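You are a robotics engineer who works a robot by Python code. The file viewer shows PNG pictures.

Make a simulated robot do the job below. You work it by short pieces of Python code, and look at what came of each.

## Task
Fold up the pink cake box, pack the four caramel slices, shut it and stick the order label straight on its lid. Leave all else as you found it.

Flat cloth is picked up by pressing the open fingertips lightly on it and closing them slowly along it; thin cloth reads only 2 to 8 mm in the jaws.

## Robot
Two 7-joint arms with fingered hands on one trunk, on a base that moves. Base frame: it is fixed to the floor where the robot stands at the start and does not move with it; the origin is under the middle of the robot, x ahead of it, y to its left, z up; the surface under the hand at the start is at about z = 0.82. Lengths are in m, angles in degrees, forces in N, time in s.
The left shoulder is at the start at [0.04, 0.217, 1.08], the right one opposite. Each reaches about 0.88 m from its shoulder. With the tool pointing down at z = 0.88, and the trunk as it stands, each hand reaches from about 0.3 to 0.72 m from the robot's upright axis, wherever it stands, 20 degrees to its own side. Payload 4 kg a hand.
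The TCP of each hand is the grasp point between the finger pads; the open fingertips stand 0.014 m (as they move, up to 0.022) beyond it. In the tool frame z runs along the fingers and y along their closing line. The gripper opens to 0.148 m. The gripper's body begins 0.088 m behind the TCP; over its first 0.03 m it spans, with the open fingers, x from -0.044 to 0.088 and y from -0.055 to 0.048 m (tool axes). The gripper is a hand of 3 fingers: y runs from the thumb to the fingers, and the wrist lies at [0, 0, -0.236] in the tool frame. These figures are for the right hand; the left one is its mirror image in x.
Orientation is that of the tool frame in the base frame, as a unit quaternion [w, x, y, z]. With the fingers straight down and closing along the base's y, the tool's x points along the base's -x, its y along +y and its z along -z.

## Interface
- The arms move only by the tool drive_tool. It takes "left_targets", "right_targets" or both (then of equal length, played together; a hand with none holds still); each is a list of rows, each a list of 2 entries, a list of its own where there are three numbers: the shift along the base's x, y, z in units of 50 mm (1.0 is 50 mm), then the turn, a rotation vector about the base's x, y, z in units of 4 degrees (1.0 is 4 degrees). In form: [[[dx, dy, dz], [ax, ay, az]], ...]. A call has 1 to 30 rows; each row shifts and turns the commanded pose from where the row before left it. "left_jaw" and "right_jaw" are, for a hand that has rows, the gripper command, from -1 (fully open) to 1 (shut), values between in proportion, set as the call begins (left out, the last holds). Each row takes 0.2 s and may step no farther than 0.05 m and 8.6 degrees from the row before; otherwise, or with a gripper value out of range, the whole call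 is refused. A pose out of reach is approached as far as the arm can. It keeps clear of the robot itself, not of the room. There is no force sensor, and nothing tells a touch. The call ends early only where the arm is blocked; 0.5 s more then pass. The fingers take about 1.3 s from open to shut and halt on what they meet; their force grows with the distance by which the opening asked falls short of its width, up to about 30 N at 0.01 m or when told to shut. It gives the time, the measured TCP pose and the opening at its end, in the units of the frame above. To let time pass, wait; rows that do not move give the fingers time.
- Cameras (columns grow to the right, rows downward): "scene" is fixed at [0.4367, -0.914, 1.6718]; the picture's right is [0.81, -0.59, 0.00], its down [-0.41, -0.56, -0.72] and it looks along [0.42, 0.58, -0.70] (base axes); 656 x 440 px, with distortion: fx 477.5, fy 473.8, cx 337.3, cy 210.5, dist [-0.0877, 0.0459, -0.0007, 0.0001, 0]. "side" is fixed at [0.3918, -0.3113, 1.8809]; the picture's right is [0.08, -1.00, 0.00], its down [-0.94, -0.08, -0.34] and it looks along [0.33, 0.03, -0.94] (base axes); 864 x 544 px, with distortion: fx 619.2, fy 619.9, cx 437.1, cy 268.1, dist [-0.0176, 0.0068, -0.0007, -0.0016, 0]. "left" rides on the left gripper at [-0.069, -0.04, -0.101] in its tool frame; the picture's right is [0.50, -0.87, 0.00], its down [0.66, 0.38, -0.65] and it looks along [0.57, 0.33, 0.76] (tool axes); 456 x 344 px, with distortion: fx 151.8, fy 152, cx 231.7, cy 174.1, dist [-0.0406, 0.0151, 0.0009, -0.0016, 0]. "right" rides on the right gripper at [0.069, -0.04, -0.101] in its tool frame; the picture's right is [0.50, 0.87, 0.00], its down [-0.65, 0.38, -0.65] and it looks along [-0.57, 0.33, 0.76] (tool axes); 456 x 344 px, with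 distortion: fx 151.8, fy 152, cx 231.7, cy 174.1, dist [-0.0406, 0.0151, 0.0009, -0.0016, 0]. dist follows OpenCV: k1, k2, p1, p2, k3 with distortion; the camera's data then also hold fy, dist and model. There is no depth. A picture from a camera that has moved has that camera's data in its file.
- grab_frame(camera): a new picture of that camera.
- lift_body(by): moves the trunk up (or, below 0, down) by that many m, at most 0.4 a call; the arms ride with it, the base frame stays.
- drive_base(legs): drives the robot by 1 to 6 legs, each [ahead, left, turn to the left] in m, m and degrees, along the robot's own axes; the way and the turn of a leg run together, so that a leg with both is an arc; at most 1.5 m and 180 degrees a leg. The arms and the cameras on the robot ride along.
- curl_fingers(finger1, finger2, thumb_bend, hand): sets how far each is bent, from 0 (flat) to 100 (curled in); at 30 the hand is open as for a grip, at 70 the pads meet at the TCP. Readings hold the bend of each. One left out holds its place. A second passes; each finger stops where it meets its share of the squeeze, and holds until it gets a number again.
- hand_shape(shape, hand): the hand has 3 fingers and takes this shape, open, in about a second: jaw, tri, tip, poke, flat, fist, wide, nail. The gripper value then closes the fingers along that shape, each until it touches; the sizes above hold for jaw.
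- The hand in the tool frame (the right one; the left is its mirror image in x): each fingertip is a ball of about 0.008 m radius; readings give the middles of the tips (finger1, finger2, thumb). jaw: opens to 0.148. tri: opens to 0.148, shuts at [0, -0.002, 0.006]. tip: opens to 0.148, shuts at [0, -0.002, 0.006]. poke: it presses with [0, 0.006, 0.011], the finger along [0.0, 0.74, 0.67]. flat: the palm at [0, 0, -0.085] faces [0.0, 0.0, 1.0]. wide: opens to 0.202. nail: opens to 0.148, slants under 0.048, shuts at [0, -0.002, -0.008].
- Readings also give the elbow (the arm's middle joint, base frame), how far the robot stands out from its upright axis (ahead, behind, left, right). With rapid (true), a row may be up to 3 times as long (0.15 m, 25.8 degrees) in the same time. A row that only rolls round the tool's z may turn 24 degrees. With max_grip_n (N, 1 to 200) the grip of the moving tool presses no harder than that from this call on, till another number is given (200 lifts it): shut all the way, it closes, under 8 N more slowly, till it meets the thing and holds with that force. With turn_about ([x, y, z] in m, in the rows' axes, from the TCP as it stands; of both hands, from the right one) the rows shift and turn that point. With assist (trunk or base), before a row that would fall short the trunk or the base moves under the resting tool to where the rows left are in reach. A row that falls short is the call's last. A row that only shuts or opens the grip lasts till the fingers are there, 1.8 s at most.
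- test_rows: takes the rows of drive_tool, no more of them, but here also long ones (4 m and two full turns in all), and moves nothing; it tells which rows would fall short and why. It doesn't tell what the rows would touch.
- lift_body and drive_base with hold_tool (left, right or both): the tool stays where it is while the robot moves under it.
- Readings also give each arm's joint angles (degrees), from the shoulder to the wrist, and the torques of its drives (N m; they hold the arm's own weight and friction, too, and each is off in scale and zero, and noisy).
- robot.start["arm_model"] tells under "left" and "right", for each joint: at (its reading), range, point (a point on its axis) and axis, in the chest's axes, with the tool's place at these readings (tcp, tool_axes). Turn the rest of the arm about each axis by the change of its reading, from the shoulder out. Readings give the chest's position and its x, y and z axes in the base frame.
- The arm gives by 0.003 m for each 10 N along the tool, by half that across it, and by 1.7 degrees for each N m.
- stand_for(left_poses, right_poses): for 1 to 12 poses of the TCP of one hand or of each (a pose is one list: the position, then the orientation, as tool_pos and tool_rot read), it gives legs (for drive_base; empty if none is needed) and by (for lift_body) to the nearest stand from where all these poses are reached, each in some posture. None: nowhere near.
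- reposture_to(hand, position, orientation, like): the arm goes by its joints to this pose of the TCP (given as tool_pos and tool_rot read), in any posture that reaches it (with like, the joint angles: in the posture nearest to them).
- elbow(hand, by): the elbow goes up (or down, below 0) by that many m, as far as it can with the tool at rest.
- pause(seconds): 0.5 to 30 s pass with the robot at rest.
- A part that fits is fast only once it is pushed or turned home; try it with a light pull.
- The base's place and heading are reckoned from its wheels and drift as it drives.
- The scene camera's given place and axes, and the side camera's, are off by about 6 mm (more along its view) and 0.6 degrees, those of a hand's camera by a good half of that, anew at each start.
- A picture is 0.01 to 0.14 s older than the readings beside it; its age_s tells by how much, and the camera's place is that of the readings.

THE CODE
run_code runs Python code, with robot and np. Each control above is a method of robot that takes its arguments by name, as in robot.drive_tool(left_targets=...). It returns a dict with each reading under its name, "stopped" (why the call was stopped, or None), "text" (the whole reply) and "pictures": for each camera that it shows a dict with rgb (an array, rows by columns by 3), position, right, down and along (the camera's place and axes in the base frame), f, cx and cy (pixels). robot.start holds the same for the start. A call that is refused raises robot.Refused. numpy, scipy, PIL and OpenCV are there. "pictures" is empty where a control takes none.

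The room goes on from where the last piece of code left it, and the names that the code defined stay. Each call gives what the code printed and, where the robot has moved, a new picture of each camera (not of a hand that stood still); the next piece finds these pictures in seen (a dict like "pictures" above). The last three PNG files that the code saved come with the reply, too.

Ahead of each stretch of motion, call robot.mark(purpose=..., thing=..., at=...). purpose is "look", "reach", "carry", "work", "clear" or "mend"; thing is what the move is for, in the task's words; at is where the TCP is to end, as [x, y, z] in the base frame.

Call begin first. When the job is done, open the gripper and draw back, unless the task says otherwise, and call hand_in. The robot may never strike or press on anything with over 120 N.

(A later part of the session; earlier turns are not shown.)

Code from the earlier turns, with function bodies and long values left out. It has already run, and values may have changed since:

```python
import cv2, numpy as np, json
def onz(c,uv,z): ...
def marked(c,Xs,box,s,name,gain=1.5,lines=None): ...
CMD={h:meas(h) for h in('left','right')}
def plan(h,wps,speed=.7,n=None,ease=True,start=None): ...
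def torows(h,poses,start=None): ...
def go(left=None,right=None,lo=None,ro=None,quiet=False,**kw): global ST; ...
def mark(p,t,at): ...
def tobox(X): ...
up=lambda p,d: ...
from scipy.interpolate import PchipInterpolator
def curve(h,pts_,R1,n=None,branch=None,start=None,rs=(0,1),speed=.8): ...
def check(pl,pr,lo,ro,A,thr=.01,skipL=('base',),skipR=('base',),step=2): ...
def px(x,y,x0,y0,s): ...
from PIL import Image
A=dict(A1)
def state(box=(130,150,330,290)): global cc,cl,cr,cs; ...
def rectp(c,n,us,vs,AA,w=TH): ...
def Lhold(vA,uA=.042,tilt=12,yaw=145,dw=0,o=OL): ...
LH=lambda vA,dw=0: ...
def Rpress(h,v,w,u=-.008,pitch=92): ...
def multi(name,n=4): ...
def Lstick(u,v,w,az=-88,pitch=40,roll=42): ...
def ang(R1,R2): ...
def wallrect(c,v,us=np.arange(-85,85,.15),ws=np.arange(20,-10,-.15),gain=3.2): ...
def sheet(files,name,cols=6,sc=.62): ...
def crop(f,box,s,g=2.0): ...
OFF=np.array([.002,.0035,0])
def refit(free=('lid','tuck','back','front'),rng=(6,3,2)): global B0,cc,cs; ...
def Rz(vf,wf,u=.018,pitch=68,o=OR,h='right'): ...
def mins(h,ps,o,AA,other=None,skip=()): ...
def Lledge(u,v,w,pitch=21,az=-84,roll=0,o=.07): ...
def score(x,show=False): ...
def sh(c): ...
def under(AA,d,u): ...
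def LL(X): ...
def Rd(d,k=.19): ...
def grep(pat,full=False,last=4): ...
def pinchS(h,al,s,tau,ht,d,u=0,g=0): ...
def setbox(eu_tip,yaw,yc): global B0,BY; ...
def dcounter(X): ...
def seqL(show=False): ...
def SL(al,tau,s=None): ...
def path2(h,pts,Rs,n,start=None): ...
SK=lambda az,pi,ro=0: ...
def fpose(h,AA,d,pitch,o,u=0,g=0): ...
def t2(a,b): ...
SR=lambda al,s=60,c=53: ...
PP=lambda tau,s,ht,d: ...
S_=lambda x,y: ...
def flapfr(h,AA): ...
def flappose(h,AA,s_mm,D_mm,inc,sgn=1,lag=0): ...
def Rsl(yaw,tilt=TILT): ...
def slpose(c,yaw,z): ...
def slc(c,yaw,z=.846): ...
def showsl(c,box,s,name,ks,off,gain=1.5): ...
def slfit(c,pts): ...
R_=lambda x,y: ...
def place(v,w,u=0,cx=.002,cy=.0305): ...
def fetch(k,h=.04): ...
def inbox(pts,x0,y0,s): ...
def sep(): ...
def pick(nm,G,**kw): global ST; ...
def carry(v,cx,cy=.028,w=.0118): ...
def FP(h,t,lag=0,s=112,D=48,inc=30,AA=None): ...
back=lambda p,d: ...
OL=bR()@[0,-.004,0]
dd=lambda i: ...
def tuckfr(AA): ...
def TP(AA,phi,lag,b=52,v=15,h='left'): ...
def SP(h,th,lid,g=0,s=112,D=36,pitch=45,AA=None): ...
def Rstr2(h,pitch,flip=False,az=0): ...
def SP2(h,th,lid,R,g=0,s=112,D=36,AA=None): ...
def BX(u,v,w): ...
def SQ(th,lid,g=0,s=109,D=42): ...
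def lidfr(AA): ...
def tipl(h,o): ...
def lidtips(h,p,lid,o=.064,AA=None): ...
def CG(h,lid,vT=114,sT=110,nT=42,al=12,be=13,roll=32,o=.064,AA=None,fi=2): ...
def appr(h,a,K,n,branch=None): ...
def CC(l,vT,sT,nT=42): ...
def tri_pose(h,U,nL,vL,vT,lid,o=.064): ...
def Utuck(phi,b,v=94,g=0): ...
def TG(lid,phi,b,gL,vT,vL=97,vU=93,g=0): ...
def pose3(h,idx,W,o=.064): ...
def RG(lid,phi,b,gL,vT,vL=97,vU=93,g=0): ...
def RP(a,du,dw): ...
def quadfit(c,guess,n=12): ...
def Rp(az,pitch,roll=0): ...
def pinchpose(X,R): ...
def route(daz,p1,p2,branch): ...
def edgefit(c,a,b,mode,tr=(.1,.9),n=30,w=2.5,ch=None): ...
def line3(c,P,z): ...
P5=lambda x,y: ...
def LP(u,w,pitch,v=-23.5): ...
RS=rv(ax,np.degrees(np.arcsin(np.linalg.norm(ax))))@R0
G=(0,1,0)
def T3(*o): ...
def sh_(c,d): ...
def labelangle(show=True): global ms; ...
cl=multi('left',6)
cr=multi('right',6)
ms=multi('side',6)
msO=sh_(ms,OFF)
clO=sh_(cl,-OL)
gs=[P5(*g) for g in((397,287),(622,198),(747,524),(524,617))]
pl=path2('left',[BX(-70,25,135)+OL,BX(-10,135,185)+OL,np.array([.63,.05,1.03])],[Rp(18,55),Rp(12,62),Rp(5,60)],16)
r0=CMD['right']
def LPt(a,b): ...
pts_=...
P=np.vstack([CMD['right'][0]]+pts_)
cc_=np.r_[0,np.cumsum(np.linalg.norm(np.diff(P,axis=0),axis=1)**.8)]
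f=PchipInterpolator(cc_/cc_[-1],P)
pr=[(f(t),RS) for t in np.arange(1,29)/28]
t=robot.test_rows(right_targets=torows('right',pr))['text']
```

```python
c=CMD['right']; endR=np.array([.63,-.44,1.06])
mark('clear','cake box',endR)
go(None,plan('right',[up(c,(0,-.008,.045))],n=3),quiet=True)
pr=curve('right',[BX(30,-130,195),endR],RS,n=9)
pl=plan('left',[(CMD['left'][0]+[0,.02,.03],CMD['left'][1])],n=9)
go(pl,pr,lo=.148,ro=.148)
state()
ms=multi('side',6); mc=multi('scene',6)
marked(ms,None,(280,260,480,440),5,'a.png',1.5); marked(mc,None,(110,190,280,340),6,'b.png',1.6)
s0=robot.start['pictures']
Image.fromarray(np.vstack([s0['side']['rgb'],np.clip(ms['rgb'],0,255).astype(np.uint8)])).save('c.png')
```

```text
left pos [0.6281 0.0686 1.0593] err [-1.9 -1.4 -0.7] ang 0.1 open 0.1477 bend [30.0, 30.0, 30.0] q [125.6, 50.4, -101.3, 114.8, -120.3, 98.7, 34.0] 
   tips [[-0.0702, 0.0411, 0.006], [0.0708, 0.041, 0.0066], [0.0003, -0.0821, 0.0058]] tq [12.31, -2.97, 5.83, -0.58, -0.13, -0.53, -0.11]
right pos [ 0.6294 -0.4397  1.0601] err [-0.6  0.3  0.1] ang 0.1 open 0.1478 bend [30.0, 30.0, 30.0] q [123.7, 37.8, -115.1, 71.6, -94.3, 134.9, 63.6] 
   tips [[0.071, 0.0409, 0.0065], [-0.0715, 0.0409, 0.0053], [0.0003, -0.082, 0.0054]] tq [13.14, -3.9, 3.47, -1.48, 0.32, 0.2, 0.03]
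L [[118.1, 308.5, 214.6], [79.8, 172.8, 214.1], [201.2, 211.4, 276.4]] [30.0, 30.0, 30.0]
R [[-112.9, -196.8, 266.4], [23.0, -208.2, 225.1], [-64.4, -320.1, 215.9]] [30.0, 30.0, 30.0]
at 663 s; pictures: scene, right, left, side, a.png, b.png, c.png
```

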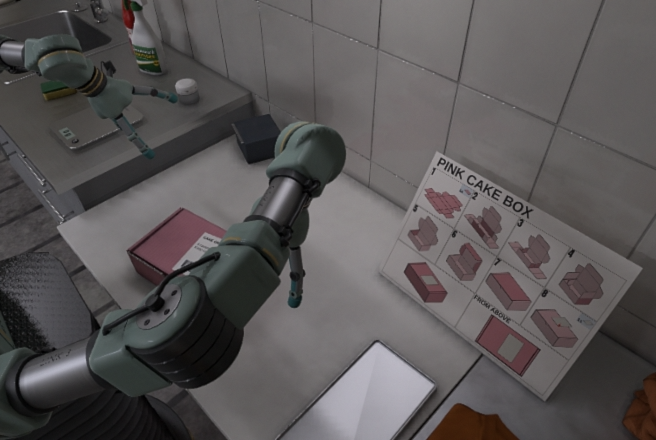

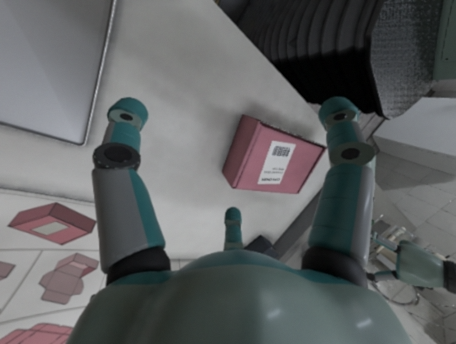

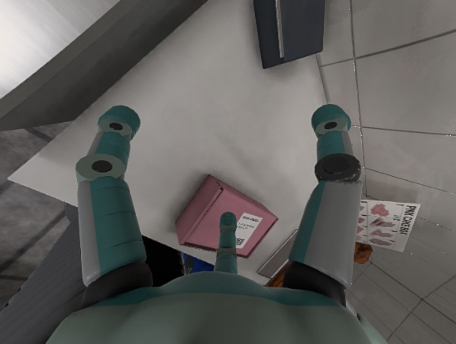

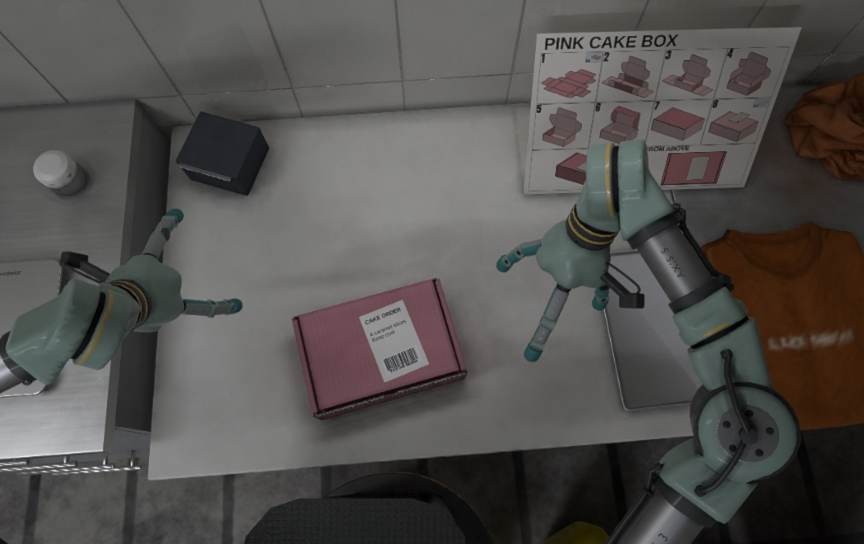

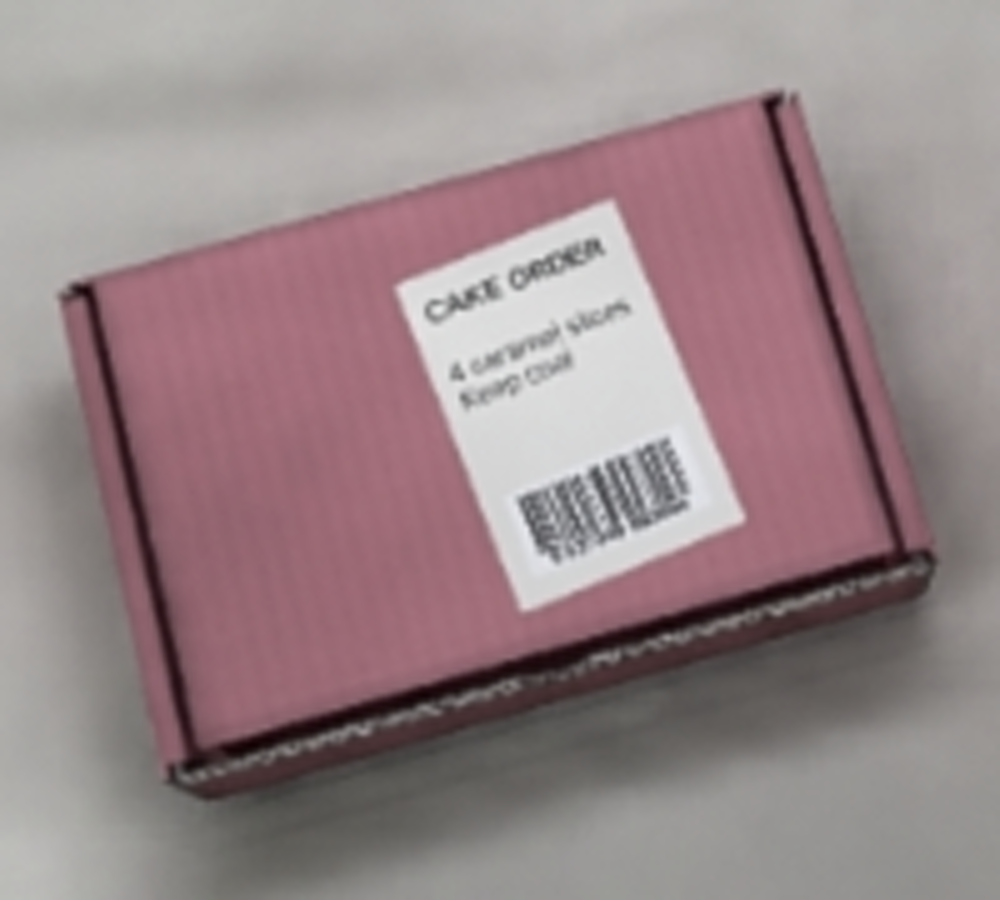

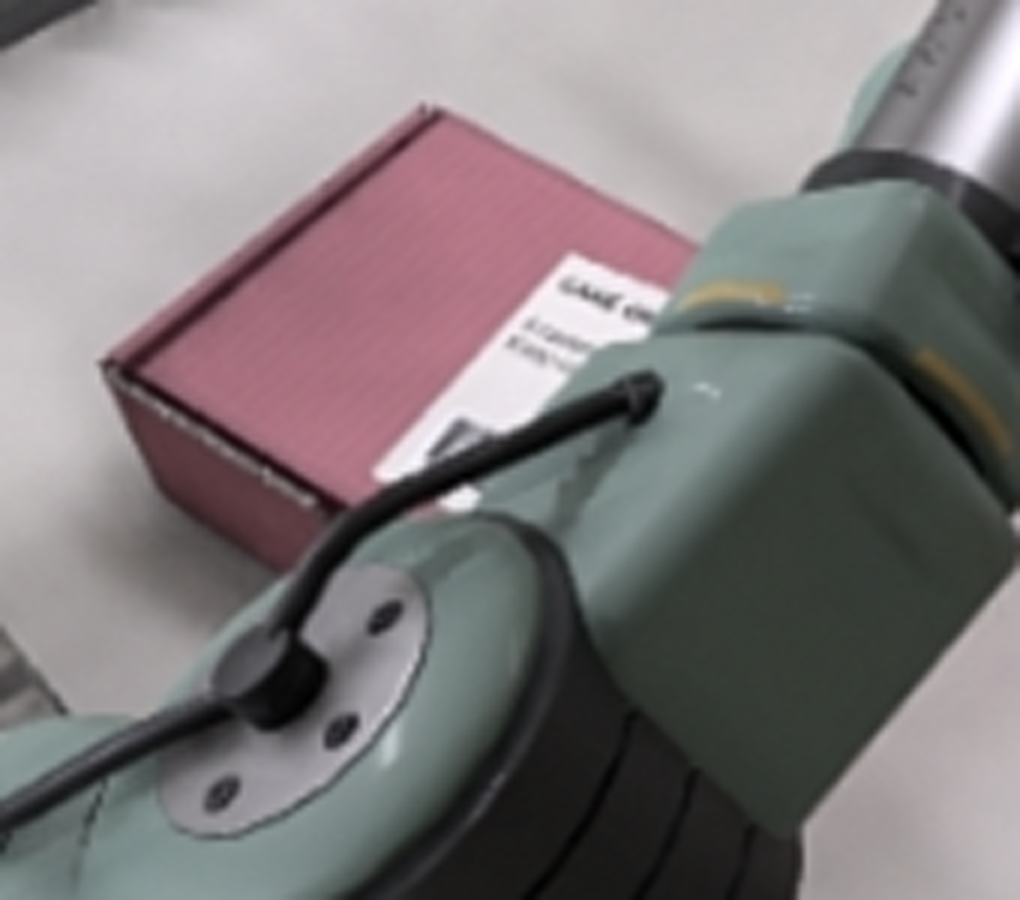

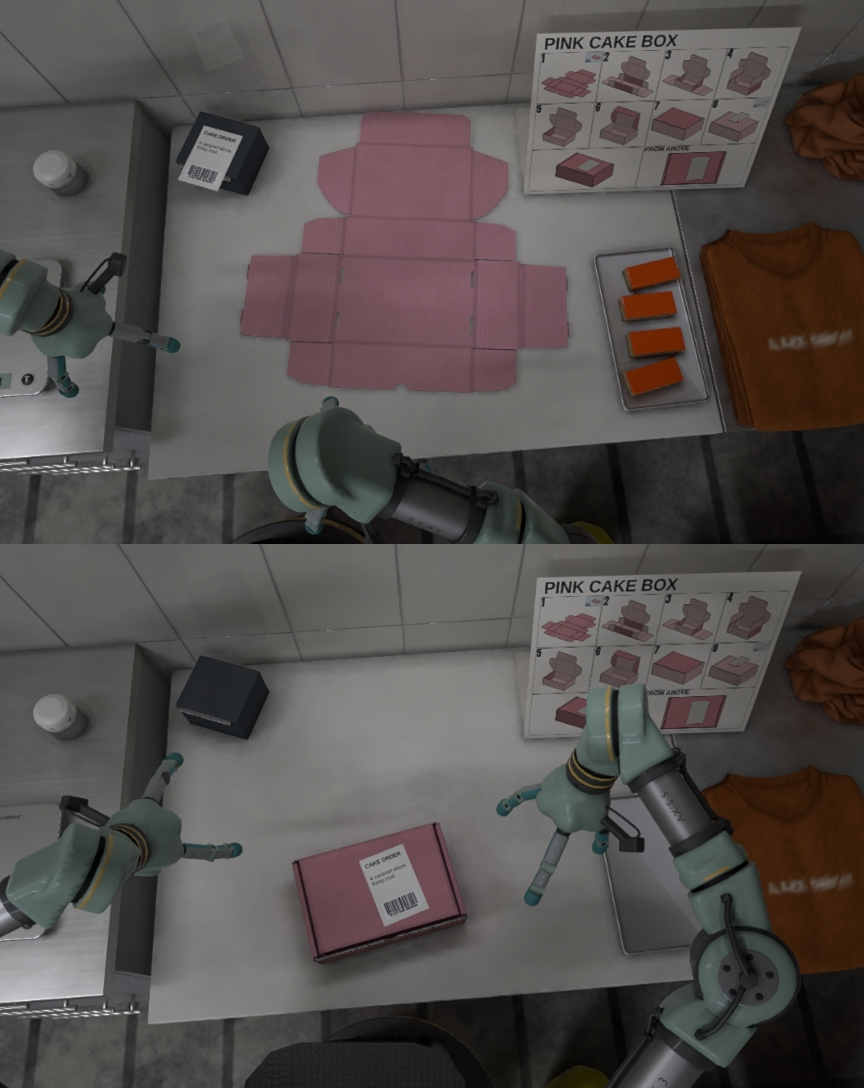

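```python
ms=multi('side',6); mc=multi('scene',6); msO=sh_(ms,OFF); mcO=sh_(mc,OFF)
gs=[P5(*g) for g in((396,285),(613,199),(747,521),(523,613))]
h=line3(ms,edgefit(ms,P5(95,283),P5(762,95),'edge',ch=(1,-1,0)),.898)[0]
e=[line3(ms,edgefit(ms,gs[i],gs[(i+1)%4],'edge',ch=G),.898)[0] for i in range(4)]
print('hinge',round(h,2),'label edges',np.round(e,2),'skew',round(np.mean(e)-h,2))
print('label corners',[(tobox(onz(ms,g,.898)+OFF)*1000).round(0)[:2].tolist() for g in gs])
print('lid front-left corner',T3((msO,P5(200,752)),(mcO,px(140,378,110,190,6))),' wall corner',T3((msO,P5(170,772)),(mcO,px(106,366,110,190,6))))
```

```text
hinge 20.85 label edges [27.59 27.48 27.57 27.55] skew 6.7
label corners [[52.0, 18.0], [60.0, -57.0], [-53.0, -71.0], [-62.0, 5.0]]
lid front-left corner (array([-74.6, 112. ,  72.7]), array([0.0001, 0.0001]))  wall corner (array([-79.3, 121.6,  78.3]), array([0.0006, 0.0006]))
at 663 s; pictures: none, as the robot has not moved
```

Request:
hand_in()

```text
Handed in.
```

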